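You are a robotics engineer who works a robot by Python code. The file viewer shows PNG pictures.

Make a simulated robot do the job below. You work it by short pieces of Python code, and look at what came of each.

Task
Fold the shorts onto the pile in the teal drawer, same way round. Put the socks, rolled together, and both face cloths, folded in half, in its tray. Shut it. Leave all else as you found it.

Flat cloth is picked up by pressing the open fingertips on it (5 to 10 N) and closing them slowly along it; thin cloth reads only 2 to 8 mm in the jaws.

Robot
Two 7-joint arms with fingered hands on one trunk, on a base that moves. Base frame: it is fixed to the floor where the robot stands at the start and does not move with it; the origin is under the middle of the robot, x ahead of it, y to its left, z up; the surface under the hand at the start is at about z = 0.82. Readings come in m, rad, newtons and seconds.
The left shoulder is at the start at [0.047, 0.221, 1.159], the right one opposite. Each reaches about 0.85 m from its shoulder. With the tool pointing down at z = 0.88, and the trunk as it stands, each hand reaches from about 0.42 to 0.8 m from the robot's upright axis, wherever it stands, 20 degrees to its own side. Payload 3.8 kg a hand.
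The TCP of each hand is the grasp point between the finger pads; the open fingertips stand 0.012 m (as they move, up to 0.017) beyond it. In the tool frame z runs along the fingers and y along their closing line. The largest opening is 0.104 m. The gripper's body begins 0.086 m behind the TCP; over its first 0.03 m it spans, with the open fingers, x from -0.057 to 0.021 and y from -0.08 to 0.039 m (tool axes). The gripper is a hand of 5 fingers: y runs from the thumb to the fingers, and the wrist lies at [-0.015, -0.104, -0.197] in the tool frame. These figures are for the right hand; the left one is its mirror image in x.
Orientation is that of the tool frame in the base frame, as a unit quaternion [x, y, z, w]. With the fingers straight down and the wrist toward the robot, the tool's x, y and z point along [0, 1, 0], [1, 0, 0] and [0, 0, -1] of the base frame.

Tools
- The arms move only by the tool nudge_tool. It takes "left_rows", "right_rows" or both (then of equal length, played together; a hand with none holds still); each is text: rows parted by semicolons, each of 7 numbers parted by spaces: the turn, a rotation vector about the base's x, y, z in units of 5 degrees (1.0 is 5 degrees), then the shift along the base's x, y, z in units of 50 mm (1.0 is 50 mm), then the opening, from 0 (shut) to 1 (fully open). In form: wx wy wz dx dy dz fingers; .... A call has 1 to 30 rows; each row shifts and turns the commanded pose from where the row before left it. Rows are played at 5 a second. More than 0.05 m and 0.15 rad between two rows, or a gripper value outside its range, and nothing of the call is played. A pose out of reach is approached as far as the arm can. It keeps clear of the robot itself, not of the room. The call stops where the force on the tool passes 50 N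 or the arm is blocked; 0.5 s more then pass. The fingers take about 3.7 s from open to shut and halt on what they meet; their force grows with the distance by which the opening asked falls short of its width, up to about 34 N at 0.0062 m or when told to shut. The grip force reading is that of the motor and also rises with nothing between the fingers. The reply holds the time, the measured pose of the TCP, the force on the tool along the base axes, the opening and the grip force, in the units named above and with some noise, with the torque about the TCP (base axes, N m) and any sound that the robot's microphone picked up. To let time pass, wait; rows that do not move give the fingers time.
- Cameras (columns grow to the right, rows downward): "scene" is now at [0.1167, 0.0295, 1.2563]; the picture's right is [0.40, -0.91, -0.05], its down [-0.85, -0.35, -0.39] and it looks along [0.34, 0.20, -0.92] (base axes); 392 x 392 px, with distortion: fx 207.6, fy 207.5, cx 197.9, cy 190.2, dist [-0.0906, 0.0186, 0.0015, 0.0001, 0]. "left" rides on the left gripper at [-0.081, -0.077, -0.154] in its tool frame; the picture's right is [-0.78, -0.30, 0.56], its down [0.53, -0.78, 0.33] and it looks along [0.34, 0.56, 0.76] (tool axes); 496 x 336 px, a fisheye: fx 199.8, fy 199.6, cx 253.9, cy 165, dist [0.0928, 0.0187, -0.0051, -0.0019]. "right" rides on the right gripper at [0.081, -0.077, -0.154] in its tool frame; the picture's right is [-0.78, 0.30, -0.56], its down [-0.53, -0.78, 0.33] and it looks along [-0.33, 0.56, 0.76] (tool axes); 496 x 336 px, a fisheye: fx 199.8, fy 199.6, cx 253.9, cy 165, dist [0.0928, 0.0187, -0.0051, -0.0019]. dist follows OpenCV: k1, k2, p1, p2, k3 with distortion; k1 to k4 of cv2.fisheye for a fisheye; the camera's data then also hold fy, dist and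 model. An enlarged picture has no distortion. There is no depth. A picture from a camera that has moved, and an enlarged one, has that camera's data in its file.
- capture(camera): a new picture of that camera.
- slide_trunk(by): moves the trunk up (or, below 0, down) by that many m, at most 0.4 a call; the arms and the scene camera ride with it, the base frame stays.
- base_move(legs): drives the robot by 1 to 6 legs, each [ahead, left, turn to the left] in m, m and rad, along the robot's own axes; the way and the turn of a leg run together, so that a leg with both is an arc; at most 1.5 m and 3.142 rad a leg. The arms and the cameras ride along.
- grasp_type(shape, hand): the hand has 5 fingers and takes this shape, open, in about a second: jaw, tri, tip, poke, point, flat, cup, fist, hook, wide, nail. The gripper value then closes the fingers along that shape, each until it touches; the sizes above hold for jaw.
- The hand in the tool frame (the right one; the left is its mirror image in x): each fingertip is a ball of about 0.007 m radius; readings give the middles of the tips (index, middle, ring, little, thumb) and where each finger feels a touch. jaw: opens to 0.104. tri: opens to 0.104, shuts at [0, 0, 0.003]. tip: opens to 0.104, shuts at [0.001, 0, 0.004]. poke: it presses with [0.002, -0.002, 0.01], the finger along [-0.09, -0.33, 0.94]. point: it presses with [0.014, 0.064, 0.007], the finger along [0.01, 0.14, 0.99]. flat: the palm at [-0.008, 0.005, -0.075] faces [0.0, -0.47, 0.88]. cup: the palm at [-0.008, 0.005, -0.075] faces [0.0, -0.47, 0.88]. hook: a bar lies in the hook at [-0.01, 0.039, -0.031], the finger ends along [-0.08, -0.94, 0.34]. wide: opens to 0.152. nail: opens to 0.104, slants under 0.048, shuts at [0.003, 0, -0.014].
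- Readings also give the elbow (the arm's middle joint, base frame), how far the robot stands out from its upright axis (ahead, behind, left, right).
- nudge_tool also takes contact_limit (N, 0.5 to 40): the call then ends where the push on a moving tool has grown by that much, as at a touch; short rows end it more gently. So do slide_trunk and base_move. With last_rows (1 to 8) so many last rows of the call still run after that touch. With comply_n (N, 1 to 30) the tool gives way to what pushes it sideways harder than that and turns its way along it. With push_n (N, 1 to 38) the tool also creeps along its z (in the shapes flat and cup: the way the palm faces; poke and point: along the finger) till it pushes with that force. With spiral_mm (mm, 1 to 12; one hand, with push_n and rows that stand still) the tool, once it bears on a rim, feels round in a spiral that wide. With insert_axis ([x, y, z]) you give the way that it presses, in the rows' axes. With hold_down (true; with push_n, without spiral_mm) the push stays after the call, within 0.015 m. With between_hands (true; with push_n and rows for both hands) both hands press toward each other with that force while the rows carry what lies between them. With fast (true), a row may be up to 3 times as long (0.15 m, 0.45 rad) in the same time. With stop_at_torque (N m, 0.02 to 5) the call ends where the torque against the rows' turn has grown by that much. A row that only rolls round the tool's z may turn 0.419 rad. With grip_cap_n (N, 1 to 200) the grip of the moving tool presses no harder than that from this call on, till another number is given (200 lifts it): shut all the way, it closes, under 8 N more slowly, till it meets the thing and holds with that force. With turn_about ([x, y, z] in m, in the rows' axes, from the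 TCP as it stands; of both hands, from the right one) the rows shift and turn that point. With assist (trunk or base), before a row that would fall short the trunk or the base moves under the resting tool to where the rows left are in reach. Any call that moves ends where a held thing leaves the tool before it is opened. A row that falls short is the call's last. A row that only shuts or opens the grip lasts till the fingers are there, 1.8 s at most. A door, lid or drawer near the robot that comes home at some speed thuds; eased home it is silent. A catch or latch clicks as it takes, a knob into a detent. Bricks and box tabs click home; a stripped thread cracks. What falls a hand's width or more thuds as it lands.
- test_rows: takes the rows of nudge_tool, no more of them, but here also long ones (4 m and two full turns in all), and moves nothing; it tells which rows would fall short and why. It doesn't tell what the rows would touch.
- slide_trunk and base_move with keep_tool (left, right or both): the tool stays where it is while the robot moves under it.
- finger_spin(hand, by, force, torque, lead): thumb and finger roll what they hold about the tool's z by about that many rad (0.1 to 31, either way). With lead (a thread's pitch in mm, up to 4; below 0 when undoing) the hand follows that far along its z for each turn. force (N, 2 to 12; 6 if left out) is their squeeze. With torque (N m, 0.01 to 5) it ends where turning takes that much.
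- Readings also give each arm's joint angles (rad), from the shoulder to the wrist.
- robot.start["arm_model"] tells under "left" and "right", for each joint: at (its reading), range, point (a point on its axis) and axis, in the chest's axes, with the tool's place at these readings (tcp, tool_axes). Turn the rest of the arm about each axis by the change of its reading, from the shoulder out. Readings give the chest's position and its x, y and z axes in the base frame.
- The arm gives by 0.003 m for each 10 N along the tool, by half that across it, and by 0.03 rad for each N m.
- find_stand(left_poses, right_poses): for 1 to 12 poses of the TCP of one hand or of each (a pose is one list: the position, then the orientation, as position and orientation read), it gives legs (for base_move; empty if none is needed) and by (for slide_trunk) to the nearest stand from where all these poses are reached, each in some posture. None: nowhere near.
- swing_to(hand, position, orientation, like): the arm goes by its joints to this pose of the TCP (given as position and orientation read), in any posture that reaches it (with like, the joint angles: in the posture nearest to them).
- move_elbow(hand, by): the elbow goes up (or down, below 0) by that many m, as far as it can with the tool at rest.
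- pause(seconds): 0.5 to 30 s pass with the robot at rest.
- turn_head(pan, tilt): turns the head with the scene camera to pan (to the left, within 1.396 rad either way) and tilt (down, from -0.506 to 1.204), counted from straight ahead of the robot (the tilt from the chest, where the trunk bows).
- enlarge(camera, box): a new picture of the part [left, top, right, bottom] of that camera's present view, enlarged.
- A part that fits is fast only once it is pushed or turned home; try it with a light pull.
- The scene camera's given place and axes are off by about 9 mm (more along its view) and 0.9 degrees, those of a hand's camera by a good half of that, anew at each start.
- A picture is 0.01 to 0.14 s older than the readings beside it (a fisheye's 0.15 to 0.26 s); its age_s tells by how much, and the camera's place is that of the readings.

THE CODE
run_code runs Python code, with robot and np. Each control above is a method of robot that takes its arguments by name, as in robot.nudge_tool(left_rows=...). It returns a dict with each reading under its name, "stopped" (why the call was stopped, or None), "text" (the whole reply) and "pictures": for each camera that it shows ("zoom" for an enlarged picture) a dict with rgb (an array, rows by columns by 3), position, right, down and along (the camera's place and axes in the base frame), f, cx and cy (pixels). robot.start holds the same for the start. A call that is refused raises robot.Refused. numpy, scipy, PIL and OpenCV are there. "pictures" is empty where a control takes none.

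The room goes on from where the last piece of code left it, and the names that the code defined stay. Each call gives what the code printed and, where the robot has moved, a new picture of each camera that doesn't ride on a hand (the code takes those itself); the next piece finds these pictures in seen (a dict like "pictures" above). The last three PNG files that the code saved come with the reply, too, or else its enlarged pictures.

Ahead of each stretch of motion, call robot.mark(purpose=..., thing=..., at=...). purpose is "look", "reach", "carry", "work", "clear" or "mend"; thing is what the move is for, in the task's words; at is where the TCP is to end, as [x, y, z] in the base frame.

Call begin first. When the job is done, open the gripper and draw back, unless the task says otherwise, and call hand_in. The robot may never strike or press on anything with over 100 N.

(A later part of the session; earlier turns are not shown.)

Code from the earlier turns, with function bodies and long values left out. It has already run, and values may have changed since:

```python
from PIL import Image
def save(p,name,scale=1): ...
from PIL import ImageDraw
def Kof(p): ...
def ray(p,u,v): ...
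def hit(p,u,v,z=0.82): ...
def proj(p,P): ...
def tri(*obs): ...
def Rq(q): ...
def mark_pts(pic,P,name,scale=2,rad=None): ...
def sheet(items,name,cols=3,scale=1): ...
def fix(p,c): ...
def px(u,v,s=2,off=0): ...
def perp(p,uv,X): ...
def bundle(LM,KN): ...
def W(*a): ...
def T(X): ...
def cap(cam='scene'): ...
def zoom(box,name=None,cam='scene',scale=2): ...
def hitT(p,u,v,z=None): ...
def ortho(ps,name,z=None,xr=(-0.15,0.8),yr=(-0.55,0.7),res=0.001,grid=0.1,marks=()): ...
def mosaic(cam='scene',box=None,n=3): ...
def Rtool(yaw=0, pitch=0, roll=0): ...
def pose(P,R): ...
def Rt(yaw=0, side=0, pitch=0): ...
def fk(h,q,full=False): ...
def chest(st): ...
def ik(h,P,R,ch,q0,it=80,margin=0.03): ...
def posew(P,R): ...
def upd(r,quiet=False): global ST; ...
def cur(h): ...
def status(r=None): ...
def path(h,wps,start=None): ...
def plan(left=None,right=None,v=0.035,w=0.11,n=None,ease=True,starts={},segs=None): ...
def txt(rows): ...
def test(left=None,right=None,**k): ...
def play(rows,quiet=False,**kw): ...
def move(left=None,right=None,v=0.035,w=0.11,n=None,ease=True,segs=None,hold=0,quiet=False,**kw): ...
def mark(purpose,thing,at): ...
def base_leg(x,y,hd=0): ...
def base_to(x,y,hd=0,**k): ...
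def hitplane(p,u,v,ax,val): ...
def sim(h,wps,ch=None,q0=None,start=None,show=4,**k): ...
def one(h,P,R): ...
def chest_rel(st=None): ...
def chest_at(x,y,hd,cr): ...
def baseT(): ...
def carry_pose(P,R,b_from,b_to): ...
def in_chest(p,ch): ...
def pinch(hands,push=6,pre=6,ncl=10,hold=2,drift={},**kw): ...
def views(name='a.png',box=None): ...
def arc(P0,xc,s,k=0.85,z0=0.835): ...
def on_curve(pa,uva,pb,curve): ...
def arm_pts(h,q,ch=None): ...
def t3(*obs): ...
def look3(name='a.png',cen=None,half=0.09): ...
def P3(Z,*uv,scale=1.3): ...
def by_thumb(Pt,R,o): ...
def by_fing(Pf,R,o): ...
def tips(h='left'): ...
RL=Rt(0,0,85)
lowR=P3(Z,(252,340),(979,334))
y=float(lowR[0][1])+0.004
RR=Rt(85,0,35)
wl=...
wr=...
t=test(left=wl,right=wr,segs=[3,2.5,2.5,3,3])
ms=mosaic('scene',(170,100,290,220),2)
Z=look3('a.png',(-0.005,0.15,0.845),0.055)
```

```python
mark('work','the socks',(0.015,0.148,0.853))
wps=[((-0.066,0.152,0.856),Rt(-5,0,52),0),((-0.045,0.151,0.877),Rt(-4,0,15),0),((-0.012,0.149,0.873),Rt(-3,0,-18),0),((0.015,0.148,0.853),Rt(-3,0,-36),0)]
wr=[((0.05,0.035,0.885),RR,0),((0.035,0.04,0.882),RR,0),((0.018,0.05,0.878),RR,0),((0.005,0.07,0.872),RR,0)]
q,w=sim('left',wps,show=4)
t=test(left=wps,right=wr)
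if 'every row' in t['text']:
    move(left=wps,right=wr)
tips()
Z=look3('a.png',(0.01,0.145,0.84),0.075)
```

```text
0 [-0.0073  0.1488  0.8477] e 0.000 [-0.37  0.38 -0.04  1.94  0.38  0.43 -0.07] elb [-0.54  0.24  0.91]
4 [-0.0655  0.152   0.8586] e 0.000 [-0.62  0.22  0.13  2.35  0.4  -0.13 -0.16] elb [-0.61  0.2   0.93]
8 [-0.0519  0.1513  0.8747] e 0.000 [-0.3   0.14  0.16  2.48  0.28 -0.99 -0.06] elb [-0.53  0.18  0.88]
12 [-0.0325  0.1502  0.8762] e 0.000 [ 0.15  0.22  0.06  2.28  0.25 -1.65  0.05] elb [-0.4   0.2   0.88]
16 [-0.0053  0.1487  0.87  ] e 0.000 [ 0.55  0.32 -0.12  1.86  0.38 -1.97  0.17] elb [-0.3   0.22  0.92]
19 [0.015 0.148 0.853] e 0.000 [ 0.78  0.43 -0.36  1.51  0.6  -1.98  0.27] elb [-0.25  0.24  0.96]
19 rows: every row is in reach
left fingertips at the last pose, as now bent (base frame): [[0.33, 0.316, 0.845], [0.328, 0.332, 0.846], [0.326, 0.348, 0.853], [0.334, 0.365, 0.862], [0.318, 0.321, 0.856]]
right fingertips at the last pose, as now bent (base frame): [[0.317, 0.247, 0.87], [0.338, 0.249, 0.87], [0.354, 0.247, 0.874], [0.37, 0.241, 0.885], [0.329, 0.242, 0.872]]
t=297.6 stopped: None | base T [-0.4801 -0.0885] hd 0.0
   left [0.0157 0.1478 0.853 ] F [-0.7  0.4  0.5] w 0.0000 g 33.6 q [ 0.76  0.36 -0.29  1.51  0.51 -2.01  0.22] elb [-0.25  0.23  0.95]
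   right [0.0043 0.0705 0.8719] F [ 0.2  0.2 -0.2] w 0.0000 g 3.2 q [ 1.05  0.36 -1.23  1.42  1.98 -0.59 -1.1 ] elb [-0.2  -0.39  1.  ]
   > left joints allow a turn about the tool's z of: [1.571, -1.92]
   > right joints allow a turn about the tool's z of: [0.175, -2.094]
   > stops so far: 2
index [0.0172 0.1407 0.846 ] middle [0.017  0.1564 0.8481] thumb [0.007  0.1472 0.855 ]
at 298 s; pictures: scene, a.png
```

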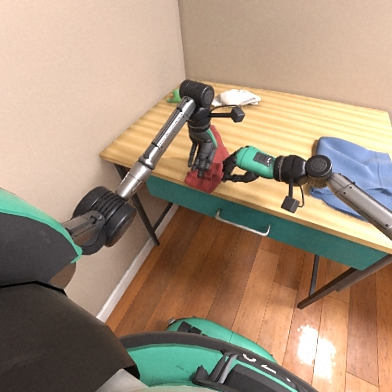

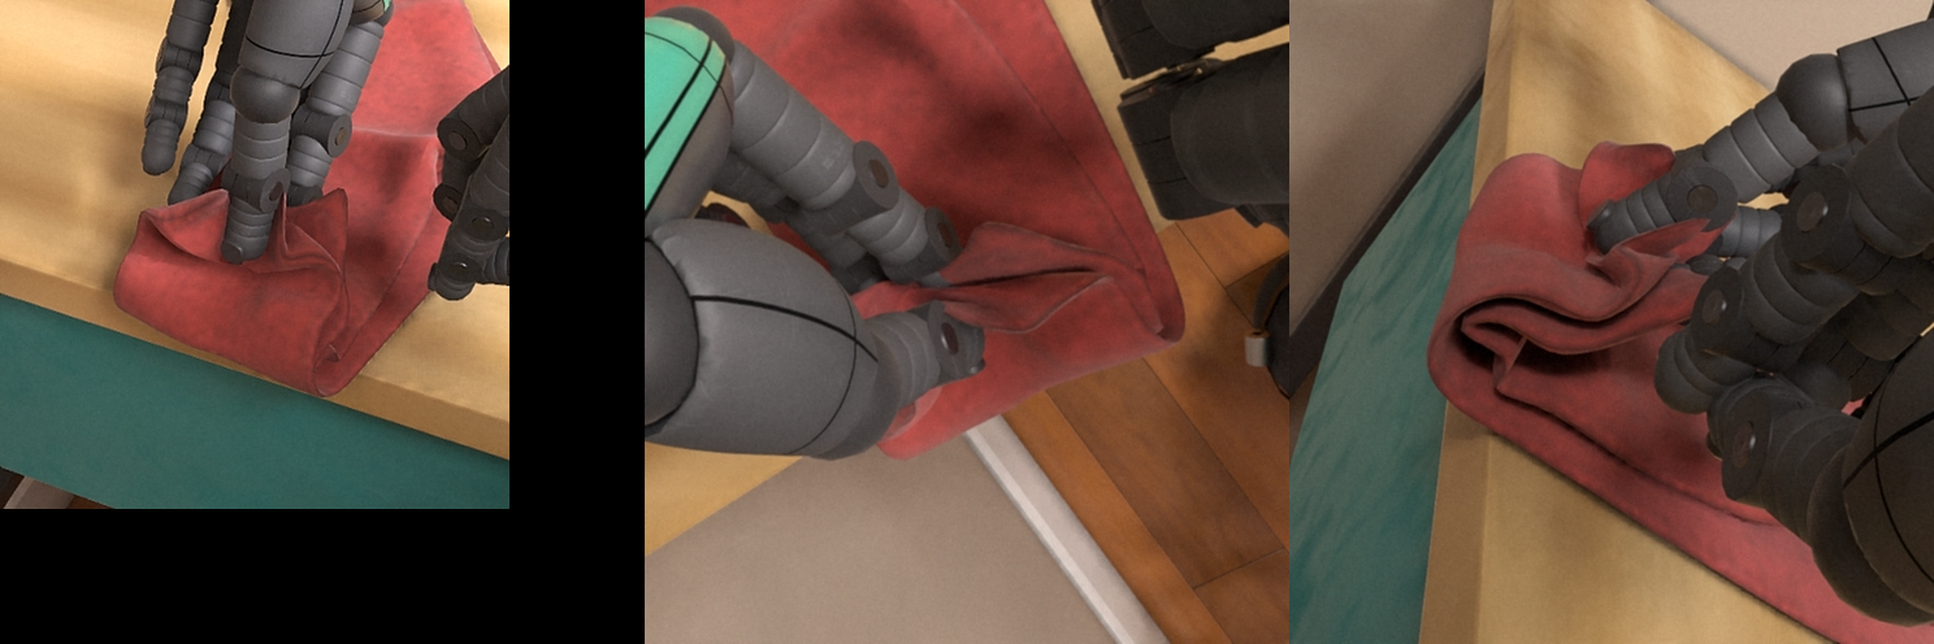

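```python
print('apex R',P3(Z,(322,393),(1180,338),(1432,375)))
print('flap R corner',P3(Z,(338,287),(1110,275),(1620,311)))
print('up spike',P3(Z,(340,190),(985,224)))
print('apex L',hitT(Z[0],117/1.3,300/1.3,0.832))
tips('right')
pts=[(0.0,0.122,0.852),(0.0,0.122,0.83),(-0.01,0.122,0.852),(0.01,0.122,0.852)]
I=Image.open('a.png').convert('RGB'); D=ImageDraw.Draw(I)
for k,z in enumerate(Z):
    for P,c in zip(pts,['yellow','cyan','white','lime']):
        u,v=(proj(z,W(np.array(P)))+[k*496,0])*1.3; D.ellipse([u-4,v-4,u+4,v+4],outline=c,width=2)
I.save('b.png')
```

```text
apex R (array([-0.0295,  0.1062,  0.8287]), [0.0034, 0.0019, 0.0034])
flap R corner (array([-0.0037,  0.1087,  0.8561]), [0.0007, 0.0043, 0.0043])
up spike (array([0.0258, 0.1191, 0.8694]), [0.0017, 0.0017])
apex L [-0.0178  0.1863  0.832 ]
index [-0.0038  0.0751  0.8696] middle [0.0165 0.0742 0.8688] thumb [0.0079 0.0685 0.8718]
at 298 s; pictures: b.png
```

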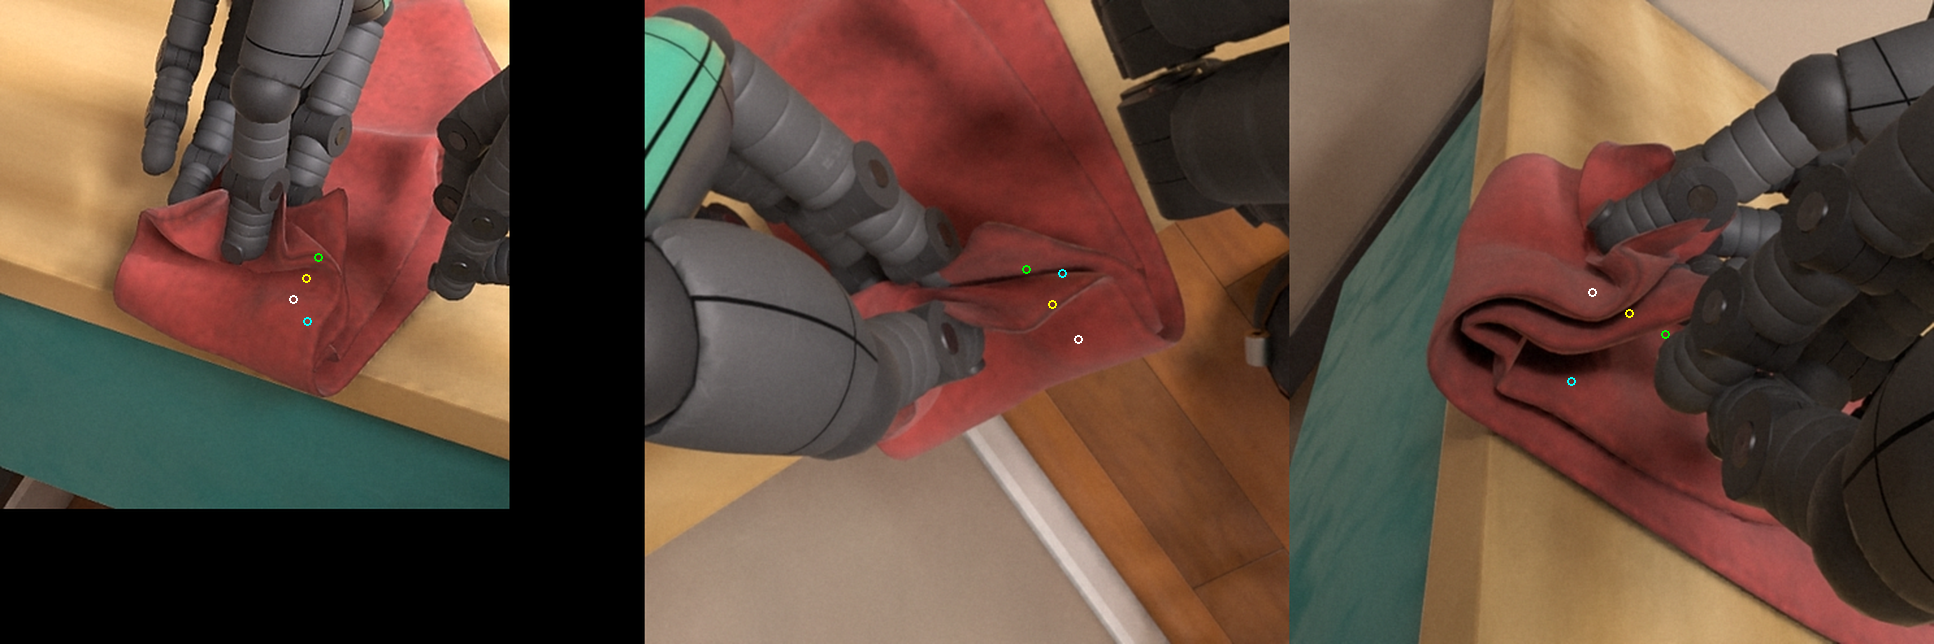

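```python
RR=Rt(75,0,44)
wl=[((0.027,0.149,0.849),Rt(-3,0,-33),0),((0.034,0.150,0.846),Rt(-3,0,-30),0)]
wr=[((0.006,0.102,0.872),RR,0),((0.008,0.121,0.852),RR,0)]
t=test(left=wl,right=wr,segs=[3,3])
if 'every row' in t['text']:
    mark('work','the socks',(0.008,0.122,0.835))
    move(left=wl,right=wr,segs=[3,3])
    r=move(right=[((0.008,0.122,0.829),None,0)],n=6,ease=False,contact_limit=3)
tips('right')
Z=look3('a.png',(0.01,0.14,0.84),0.075)
```

```text
8 rows: every row is in reach
left fingertips at the last pose, as now bent (base frame): [[0.349, 0.319, 0.838], [0.347, 0.334, 0.84], [0.344, 0.352, 0.846], [0.351, 0.369, 0.855], [0.337, 0.324, 0.846]]
right fingertips at the last pose, as now bent (base frame): [[0.317, 0.299, 0.851], [0.337, 0.297, 0.851], [0.353, 0.293, 0.854], [0.366, 0.283, 0.864], [0.327, 0.292, 0.852]]
t=299.7 stopped: None | base T [-0.4801 -0.0885] hd 0.0
   left [0.0337 0.1498 0.8455] F [-0.6  1.1  0.5] w 0.0000 g 33.7 q [ 0.73  0.38 -0.27  1.54  0.49 -1.9   0.21] elb [-0.26  0.23  0.95]
   right [0.0087 0.1207 0.8521] F [ 0.3 -0.4  0.2] w 0.0000 g 34.2 q [ 0.88  0.23 -1.18  1.36  1.98 -0.35 -1.23] elb [-0.23 -0.35  0.96]
   > left joints allow a turn about the tool's z of: [1.571, -1.92]
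   > right joints allow a turn about the tool's z of: [0.175, -2.443]
   > stops so far: 2
t=301.3 stopped: stopped in row 6 (right hand): the force on the tool changed by as much as was asked; the commanded pose now lies on the row's line, as far along as the tool got | base T [-0.4801 -0.0885] hd 0.0
   left [0.0337 0.15   0.8443] F [-0.7  1.  -0.4] w 0.0000 g 33.6 q [ 0.73  0.38 -0.27  1.54  0.49 -1.89  0.2 ] elb [-0.26  0.23  0.95]
   right [0.0091 0.1212 0.8394] F [-0.1 -0.8  2.2] w 0.0000 g 34.4 q [ 0.84  0.2  -1.14  1.33  1.98 -0.37 -1.3 ] elb [-0.24 -0.34  0.95]
   > right joints allow a turn about the tool's z of: [0.175, -2.269]
   > stops so far: 2
   > stopped in row 6 (right hand): the force on the tool changed by as much as was asked; the commanded pose now lies on the row's line, as far along as the tool got
index [0.0033 0.1234 0.8367] middle [0.0226 0.127  0.8403] thumb [0.0122 0.1231 0.8418]
at 301 s; pictures: scene, a.png
```

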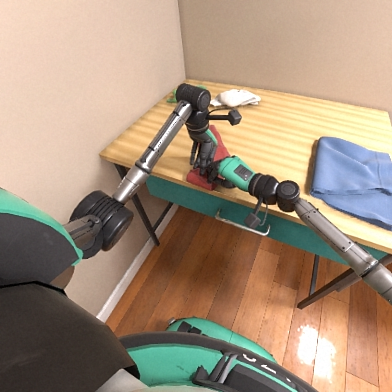

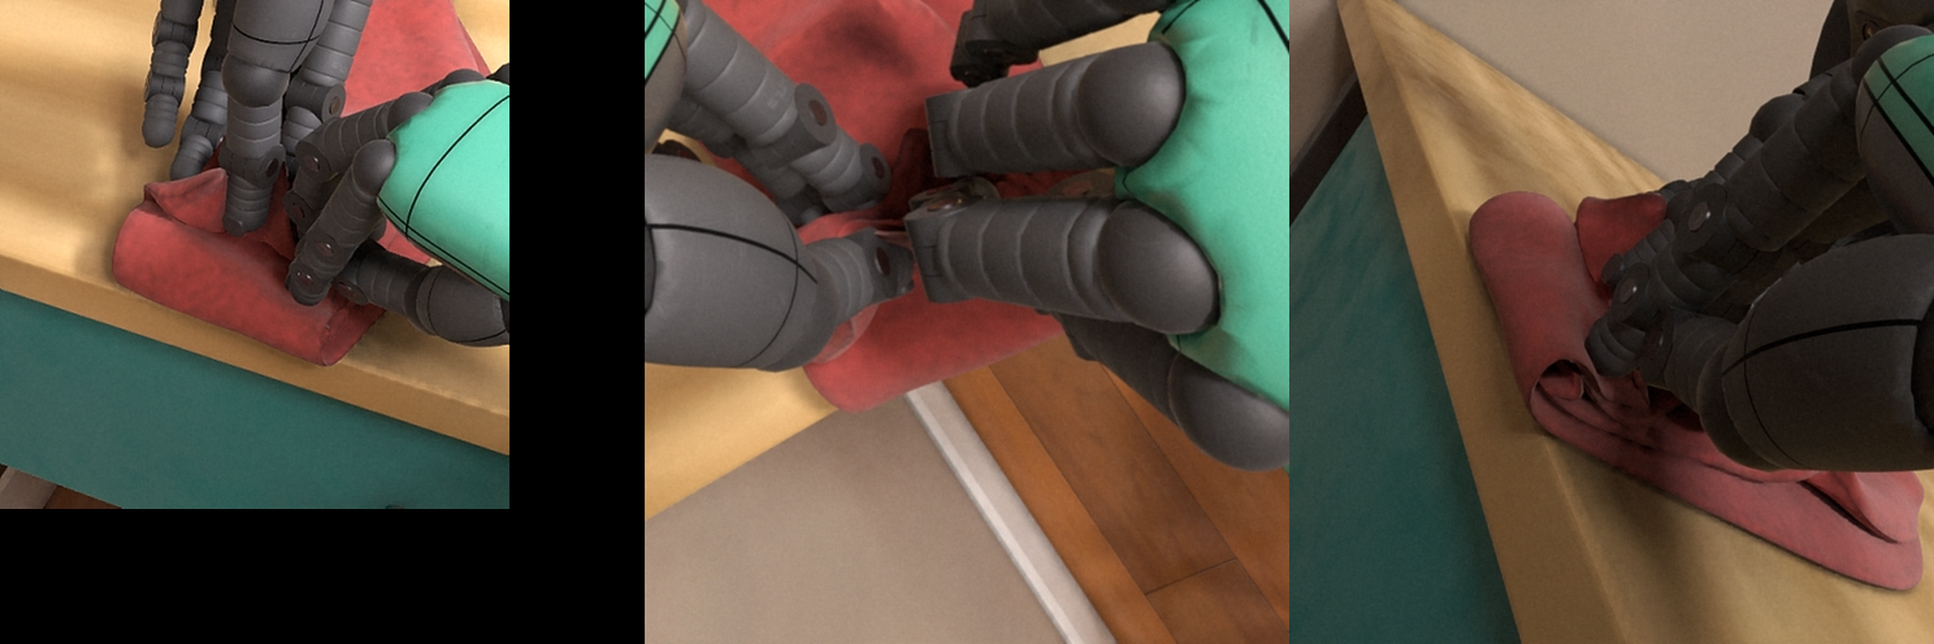

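```python
wl=[((0.018,0.151,0.845),Rt(-1,0,-30),0),((0.023,0.154,0.853),Rt(0,0,-28),0.16),((0.04,0.161,0.886),Rt(0,0,-15),0.4),((-0.008,0.163,0.906),Rt(0,0,25),0.7),
    by_thumb((-0.066,0.159,0.83),Rt(0,0,55),0.85),by_thumb((-0.042,0.157,0.797),Rt(0,0,62),0.85),by_thumb((-0.021,0.157,0.802),Rt(0,0,59),0.76)]
wr=[((-0.001,0.122,0.8385),None,0)]*7
sg=[3,3,4,6,5.5,3,2.5]
t=test(left=wl,right=wr,segs=sg)
if 'every row' in t['text']:
    mark('reach','the socks',wl[-1][0])
    move(left=wl,right=wr,segs=sg)
tips()
Z=look3('a.png',(0.0,0.145,0.84),0.075)
```

```text
29 rows: every row is in reach
left fingertips at the last pose, as now bent (base frame): [[0.321, 0.322, 0.847], [0.318, 0.338, 0.845], [0.31, 0.355, 0.844], [0.299, 0.37, 0.852], [0.313, 0.328, 0.836]]
right fingertips at the last pose, as now bent (base frame): [[0.308, 0.295, 0.836], [0.326, 0.301, 0.839], [0.342, 0.291, 0.838], [0.356, 0.281, 0.848], [0.317, 0.296, 0.841]]
t=309.7 stopped: None | base T [-0.4801 -0.0885] hd 0.0
   left [0.0012 0.1575 0.8443] F [-0.9  0.4 -0.8] w 0.0790 g 0.1 q [-0.37  0.08  0.08  2.05 -0.15  0.12  0.26] elb [-0.55  0.16  0.89]
   right [-0.0016  0.122   0.8387] F [0.5 0.7 0.8] w 0.0000 g 33.7 q [ 0.84  0.22 -1.17  1.37  1.96 -0.34 -1.26] elb [-0.24 -0.35  0.95]
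   > left joints allow a turn about the tool's z of: [1.571, -0.175]
   > right joints allow a turn about the tool's z of: [0.175, -2.443]
   > stops so far: 2
index [0.0277 0.1519 0.8815] middle [0.0287 0.1682 0.8828] thumb [-0.0199  0.1577  0.8023]
at 310 s; pictures: scene, a.png
```

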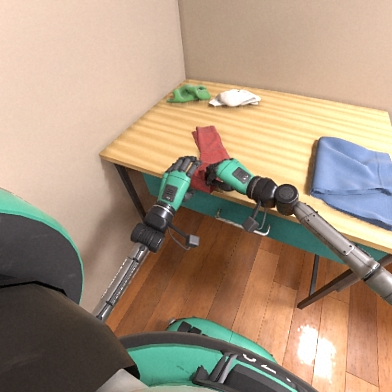

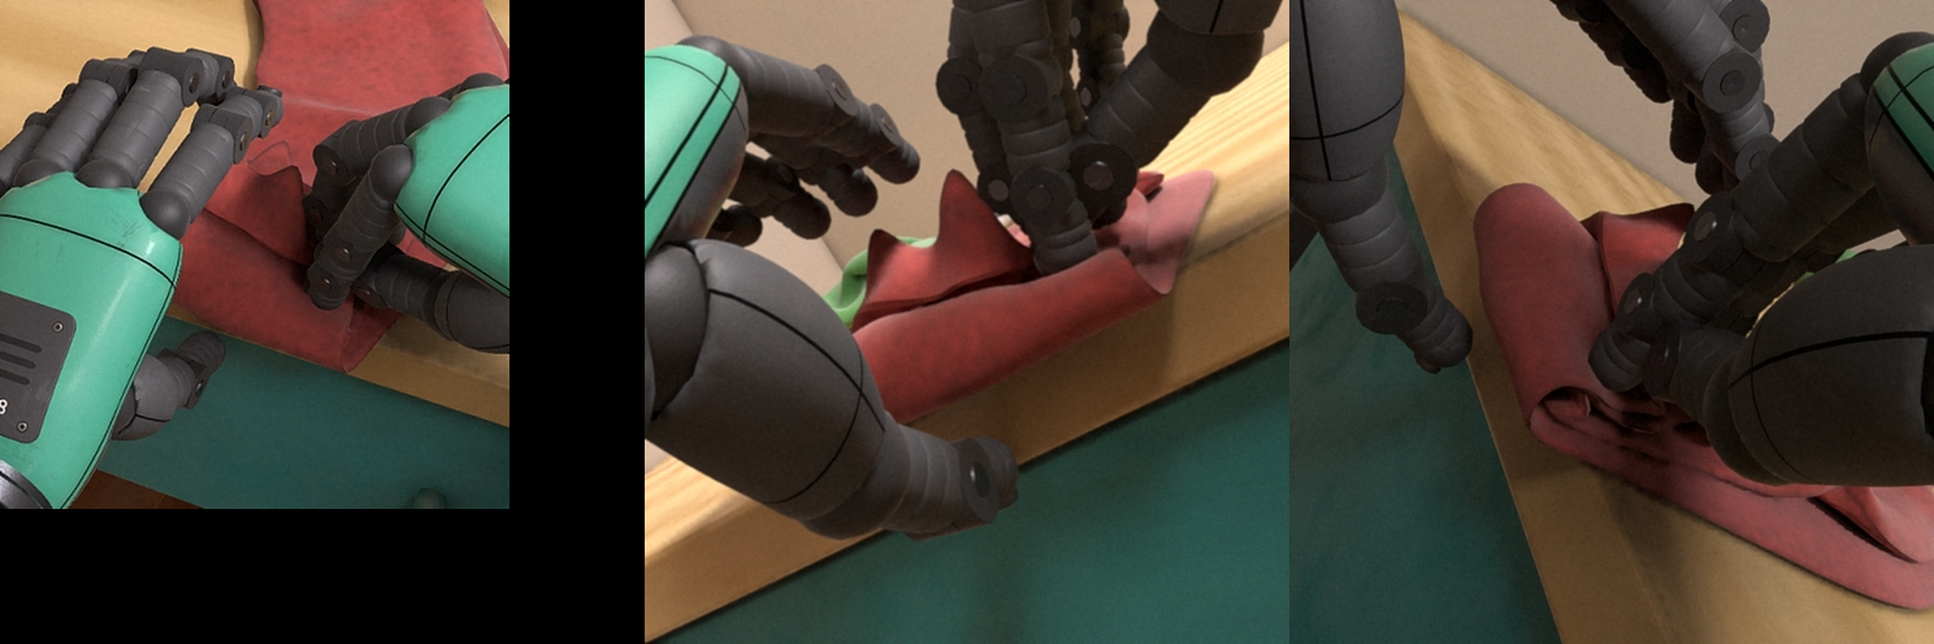

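```python
wl=[by_thumb((-0.019,0.156,0.812),Rt(0,0,69),0.48),by_thumb((-0.015,0.155,0.826),Rt(0,0,56),0.2),((0.0,0.155,0.841),Rt(0,0,55),0)]
mark('reach','the socks',wl[-1][0])
move(left=wl,segs=[4,4,3.5],hold=2)
tips()
Z=look3('a.png',(0.0,0.145,0.84),0.065)
```

```text
t=313.4 stopped: None | base T [-0.4801 -0.0885] hd 0.0
   left [-0.0005  0.1539  0.8412] F [-1.2  0.  -0.2] w 0.0056 g 33.9 q [-0.38  0.11  0.06  2.1  -0.14  0.    0.27] elb [-0.55  0.16  0.89]
   right [-0.0016  0.1219  0.8388] F [1.  0.3 0.6] w 0.0000 g 34.0 q [ 0.84  0.22 -1.17  1.37  1.96 -0.34 -1.26] elb [-0.24 -0.35  0.95]
   > left joints allow a turn about the tool's z of: [1.396, -0.175]
   > stops so far: 2
index [0.011  0.1459 0.8492] middle [0.01   0.1666 0.8488] thumb [-0.0004  0.1545  0.8465]
at 313 s; pictures: scene, a.png
```

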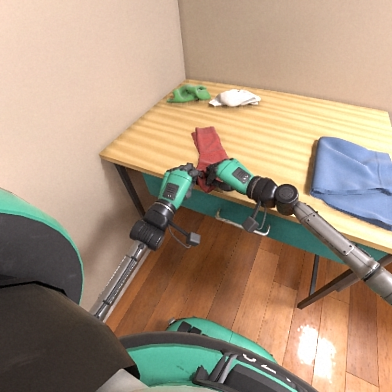

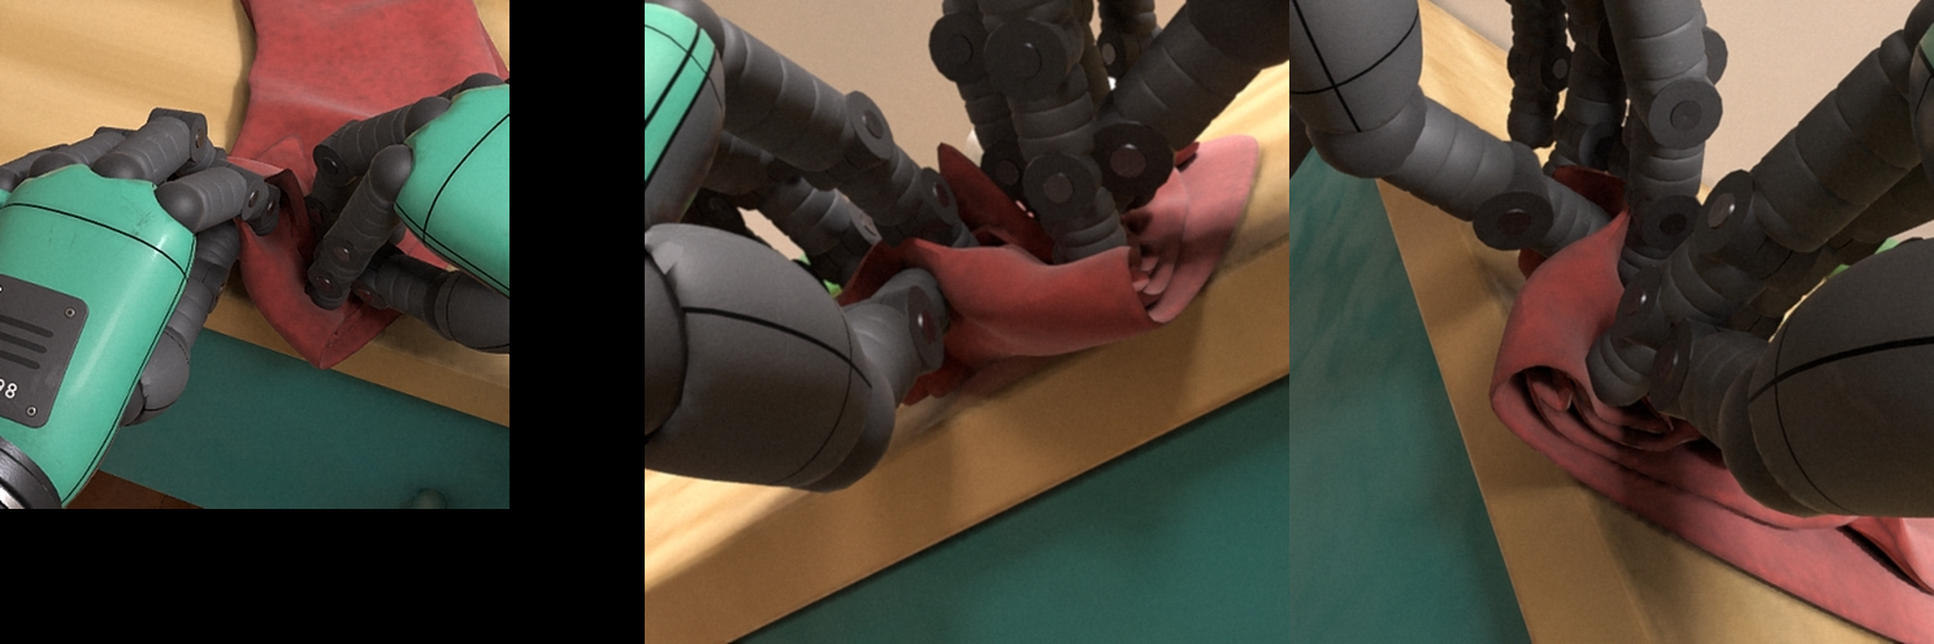

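```python
wl=[((-0.004,0.154,0.843),Rt(0,0,55),0),((-0.068,0.152,0.853),Rt(0,0,52),0),((-0.048,0.151,0.881),Rt(0,0,15),0),((-0.008,0.151,0.882),Rt(0,0,-16),0),((0.032,0.152,0.858),Rt(0,0,-32),0)]
wr=[((-0.002,0.105,0.862),RR,0),((0.0,0.06,0.88),RR,0),((0.0,0.05,0.885),RR,0),((0.003,0.06,0.885),RR,0),((0.005,0.08,0.885),RR,0)]
sg=[2.5,3.5,6,5.5,4]
t=test(left=wl,right=wr,segs=sg)
if 'every row' in t['text']:
    mark('work','the socks',wl[-1][0])
    move(left=wl,right=wr,segs=sg)
tips()
Z=look3('a.png',(0.01,0.145,0.845),0.075)
```

```text
23 rows: every row is in reach
left fingertips at the last pose, as now bent (base frame): [[0.353, 0.322, 0.847], [0.35, 0.343, 0.849], [0.344, 0.355, 0.855], [0.351, 0.372, 0.865], [0.349, 0.33, 0.859]]
right fingertips at the last pose, as now bent (base frame): [[0.319, 0.254, 0.882], [0.337, 0.261, 0.885], [0.353, 0.25, 0.884], [0.367, 0.24, 0.895], [0.329, 0.256, 0.887]]
t=319.1 stopped: None | base T [-0.4801 -0.0885] hd 0.0
   left [0.0321 0.152  0.8573] F [-0.6  0.7  0.2] w 0.0011 g 34.3 q [ 0.77  0.37 -0.27  1.51  0.49 -1.96  0.25] elb [-0.25  0.23  0.96]
   right [0.0053 0.0807 0.8848] F [ 0.1  0.2 -0.1] w 0.0000 g 3.4 q [ 0.93  0.39 -1.2   1.55  1.93 -0.33 -1.08] elb [-0.23 -0.4   0.97]
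   > left joints allow a turn about the tool's z of: [1.571, -1.92]
   > right joints allow a turn about the tool's z of: [0.175, -2.618]
   > stops so far: 2
index [0.0407 0.144  0.8463] middle [0.0399 0.1651 0.8466] thumb [0.0378 0.1526 0.8568]
at 319 s; pictures: scene, a.png
```

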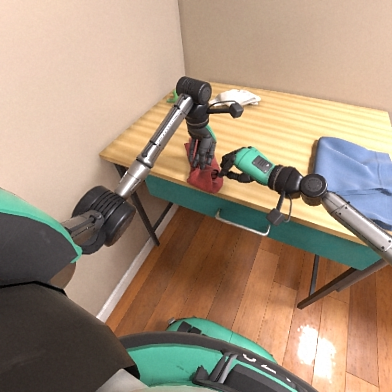

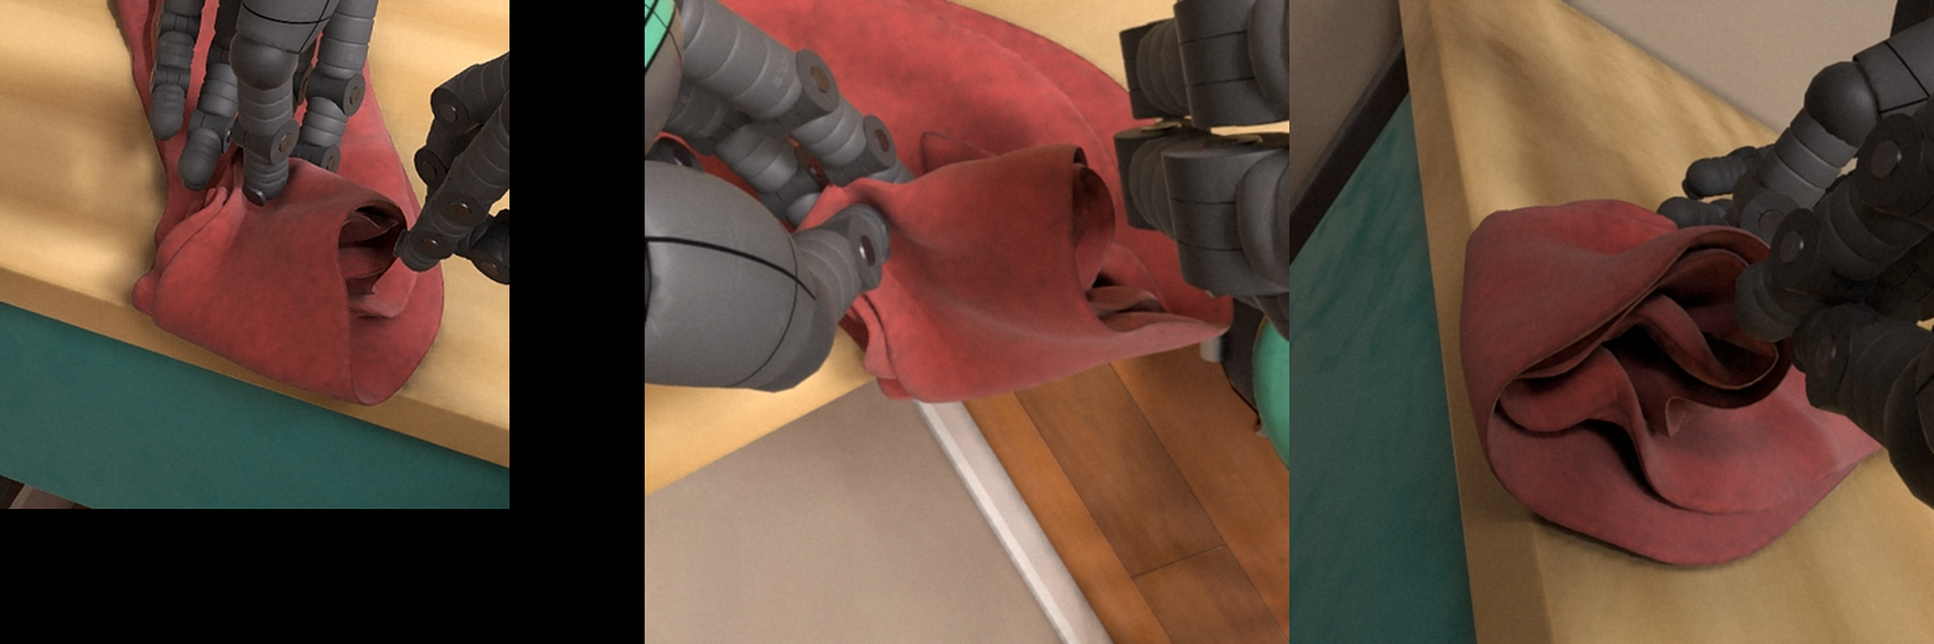

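```python
print('apex R',P3(Z,(362,403),(1228,328),(1490,470)))
print('top R',P3(Z,(345,215),(1073,175),(1690,240)))
print('far R',P3(Z,(402,207),(1080,147)))
print('apex L',hitT(Z[0],135/1.3,295/1.3,0.832))
ms=mosaic('scene',(170,100,290,220),2); ortho(ms,'b.png',z=0.825,xr=(-0.1,0.3),yr=(-0.0,0.35),res=0.0005,grid=0.05)
l=cap('left'); ortho(mosaic('left',(60,0,400,300),2),'c.png',z=0.825,xr=(-0.1,0.3),yr=(-0.0,0.35),res=0.0005,grid=0.05)
```

```text
apex R (array([-0.0291,  0.0905,  0.8344]), [0.003, 0.0035, 0.0039])
top R (array([0.0112, 0.1108, 0.874 ]), [0.0042, 0.0191, 0.0184])
far R (array([0.0284, 0.0965, 0.8714]), [0.0032, 0.0032])
apex L [-0.0099  0.1835  0.832 ]
at 319 s; pictures: b.png, c.png
```

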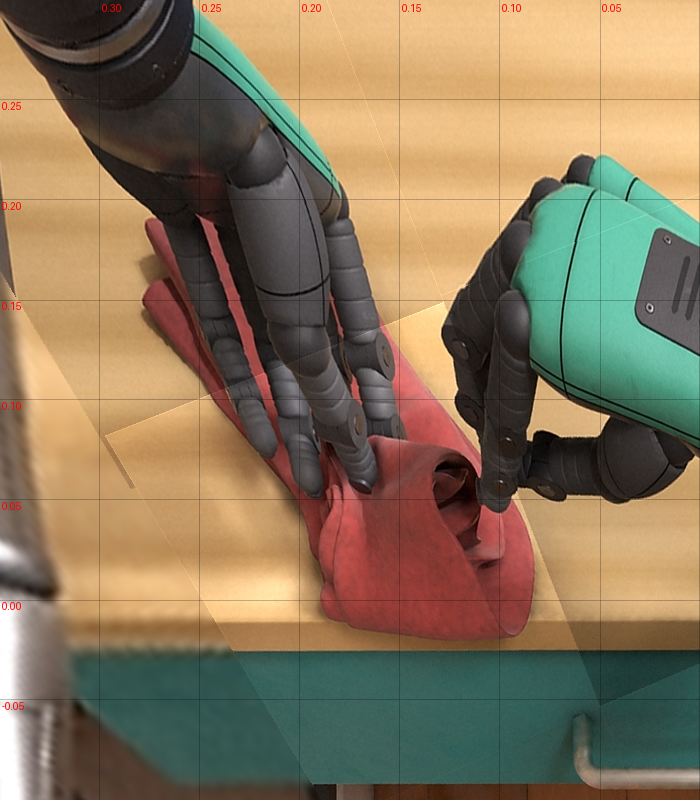

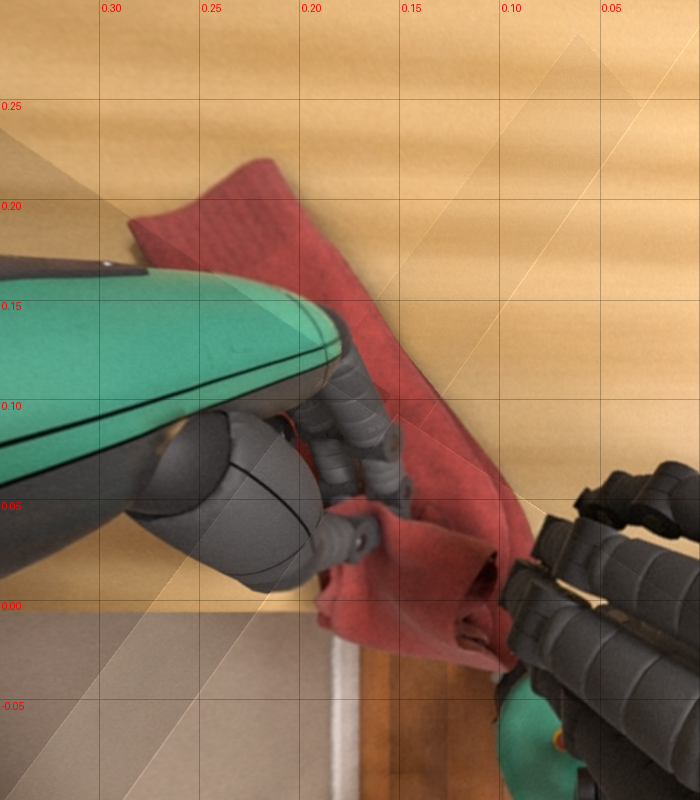

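```python
mark('work','the socks',(0.012,0.12,0.84))
move(right=[((0.010,0.108,0.888),RR,0),((0.012,0.120,0.862),RR,0)],left=[((0.034,0.153,0.855),Rt(2,0,-31),0),((0.036,0.154,0.852),Rt(4,0,-30),0)],segs=[2,2.5],quiet=True)
r=move(right=[((0.012,0.121,0.832),None,0)],n=7,ease=False,contact_limit=3)
tips('right')
Z=look3('a.png',(0.01,0.14,0.84),0.075)
```

```text
t=322.7 stopped: stopped in row 6 (right hand): the force on the tool changed by as much as was asked; the commanded pose now lies on the row's line, as far along as the tool got | base T [-0.4801 -0.0885] hd 0.0
   left [0.0368 0.1546 0.8523] F [-0.7 -0.  -0.4] w 0.0011 g 34.0 q [ 0.74  0.37 -0.25  1.54  0.46 -1.92  0.3 ] elb [-0.26  0.23  0.95]
   right [0.0121 0.1195 0.8448] F [-0.2 -0.1  1.9] w 0.0000 g 34.2 q [ 0.85  0.21 -1.14  1.34  1.96 -0.38 -1.27] elb [-0.23 -0.34  0.95]
   > right joints allow a turn about the tool's z of: [0.175, -2.269]
   > stops so far: 2
   > stopped in row 6 (right hand): the force on the tool changed by as much as was asked; the commanded pose now lies on the row's line, as far along as the tool got
index [0.0057 0.1164 0.8401] middle [0.0269 0.1286 0.8466] thumb [0.0192 0.1215 0.8515]
at 323 s; pictures: scene, a.png
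```

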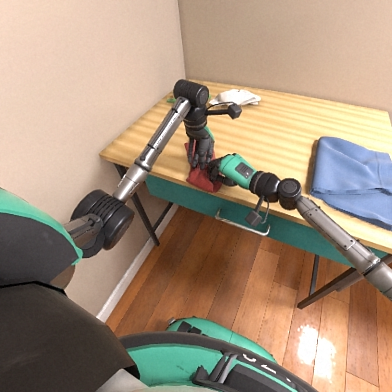

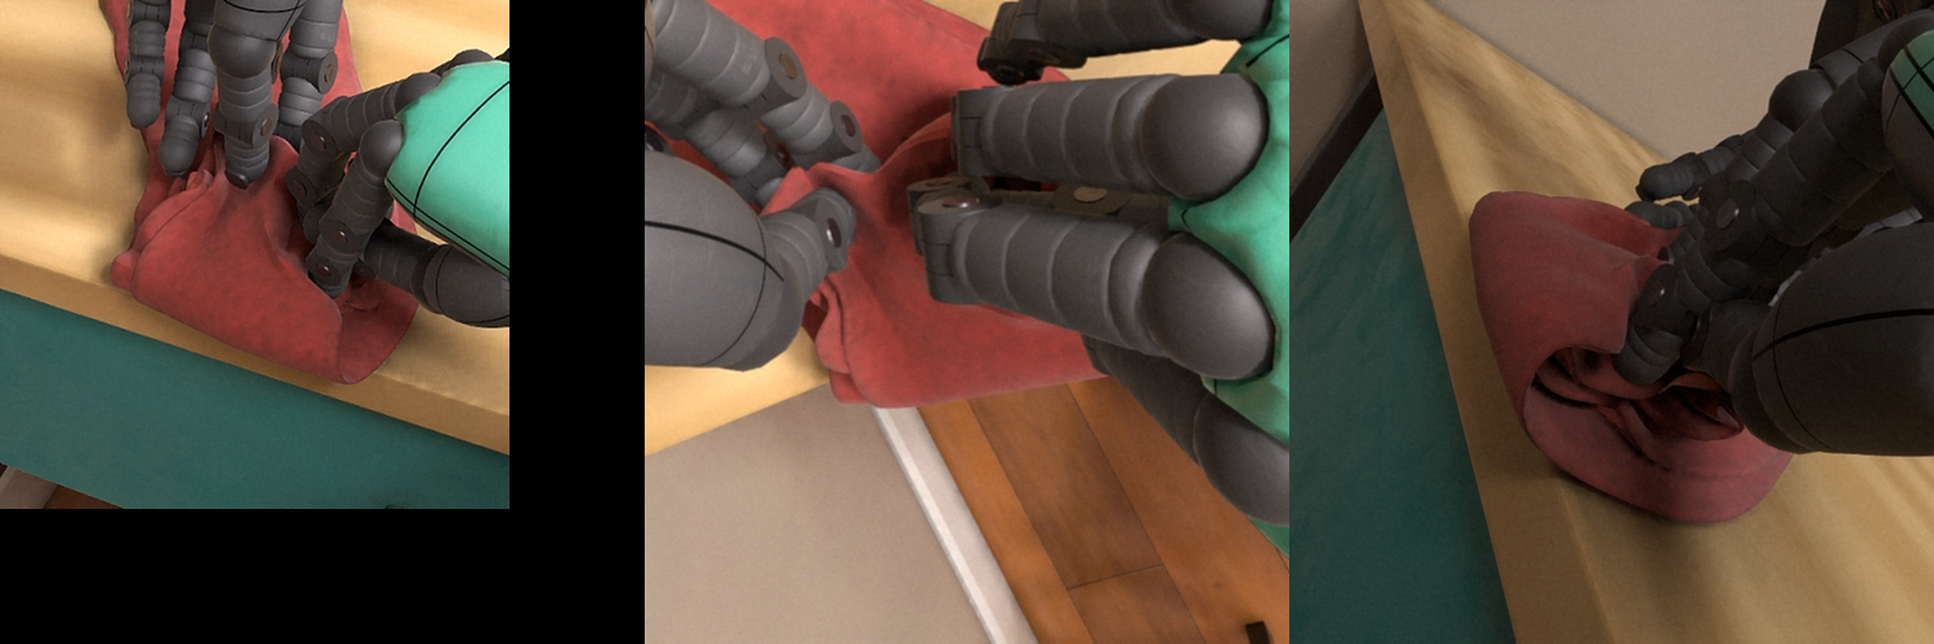

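```python
wl=[((0.018,0.155,0.851),Rt(6,0,-30),0),((0.025,0.157,0.858),Rt(6,0,-28),0.16),((0.046,0.164,0.89),Rt(5,0,-15),0.4),((-0.008,0.163,0.912),Rt(2,0,25),0.7),
    by_thumb((-0.068,0.156,0.83),Rt(0,0,55),0.88),by_thumb((-0.042,0.153,0.795),Rt(0,0,63),0.9),by_thumb((-0.021,0.153,0.80),Rt(0,0,62),0.85)]
wr=[((0.0,0.1205,0.8435),None,0)]*7
sg=[3,3,4,6,5.5,3,2.5]
t=test(left=wl,right=wr,segs=sg)
if 'every row' in t['text']:
    mark('reach','the socks',wl[-1][0])
    move(left=wl,right=wr,segs=sg)
tips()
Z=look3('a.png',(0.005,0.145,0.84),0.075)
```

```text
29 rows: every row is in reach
left fingertips at the last pose, as now bent (base frame): [[0.325, 0.318, 0.856], [0.322, 0.339, 0.855], [0.312, 0.352, 0.849], [0.3, 0.367, 0.856], [0.313, 0.326, 0.851]]
right fingertips at the last pose, as now bent (base frame): [[0.31, 0.289, 0.839], [0.33, 0.304, 0.845], [0.344, 0.29, 0.843], [0.357, 0.28, 0.853], [0.322, 0.296, 0.85]]
t=329.0 stopped: None | base T [-0.4801 -0.0885] hd 0.0
   left [0.0009 0.1532 0.8467] F [-0.6  0.5 -0.5] w 0.0904 g 0.1 q [-0.36  0.03  0.09  2.02 -0.27  0.2   0.34] elb [-0.55  0.14  0.89]
   right [0.0001 0.1215 0.843 ] F [0.8 0.1 1. ] w 0.0000 g 33.3 q [ 0.84  0.23 -1.16  1.38  1.94 -0.34 -1.23] elb [-0.24 -0.35  0.95]
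   > left joints allow a turn about the tool's z of: [1.571, -0.175]
   > right joints allow a turn about the tool's z of: [0.175, -2.443]
   > stops so far: 2
index [0.0283 0.1467 0.8868] middle [0.0274 0.1647 0.8882] thumb [-0.0166  0.1525  0.8017]
at 329 s; pictures: scene, a.png
```

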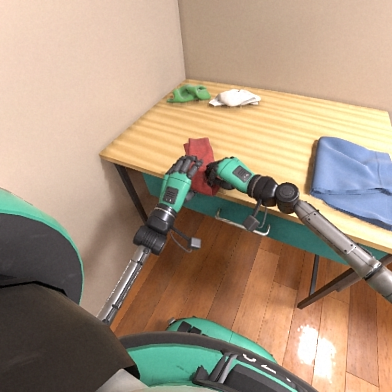

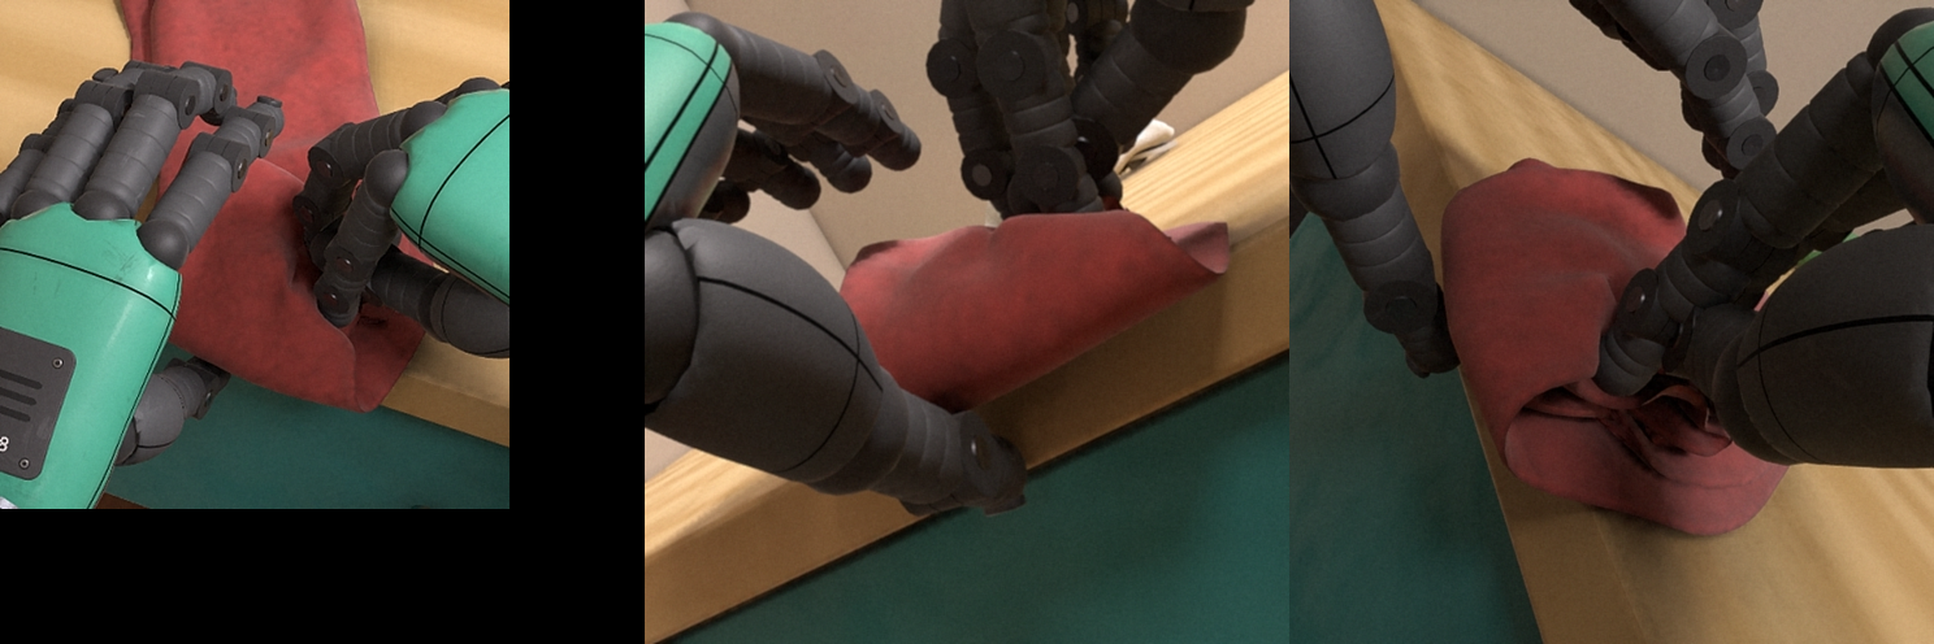

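```python
wl=[by_thumb((-0.020,0.156,0.812),Rt(0,0,56),0.58),by_thumb((-0.014,0.157,0.826),Rt(0,0,42),0.29),((0.007,0.157,0.841),Rt(0,0,44),0)]
mark('reach','the socks',wl[-1][0])
move(left=wl,segs=[4,4.5,4.5],hold=2)
tips()
Z=look3('a.png',(0.005,0.145,0.84),0.07)
```

```text
t=332.9 stopped: None | base T [-0.4802 -0.0885] hd 0.0
   left [0.0044 0.1576 0.843 ] F [-6.6  0.3  2.1] w 0.0062 g 6.0 q [-0.32  0.29  0.02  2.19 -0.17 -0.35  0.44] elb [-0.53  0.22  0.89]
   right [-0.001   0.1212  0.8436] F [0.4 0.1 0.8] w 0.0000 g 33.7 q [ 0.84  0.23 -1.16  1.38  1.94 -0.34 -1.23] elb [-0.24 -0.35  0.95]
   > left_touch: [-, -, -, -, [-0.0005, -0.0229, 0.008]]
   > left joints allow a turn about the tool's z of: [1.047, -0.349]
   > stops so far: 2
index [0.0091 0.1516 0.8419] middle [0.0097 0.1682 0.8423] thumb [-0.0114  0.1574  0.8242]
at 333 s; pictures: scene, a.png
```

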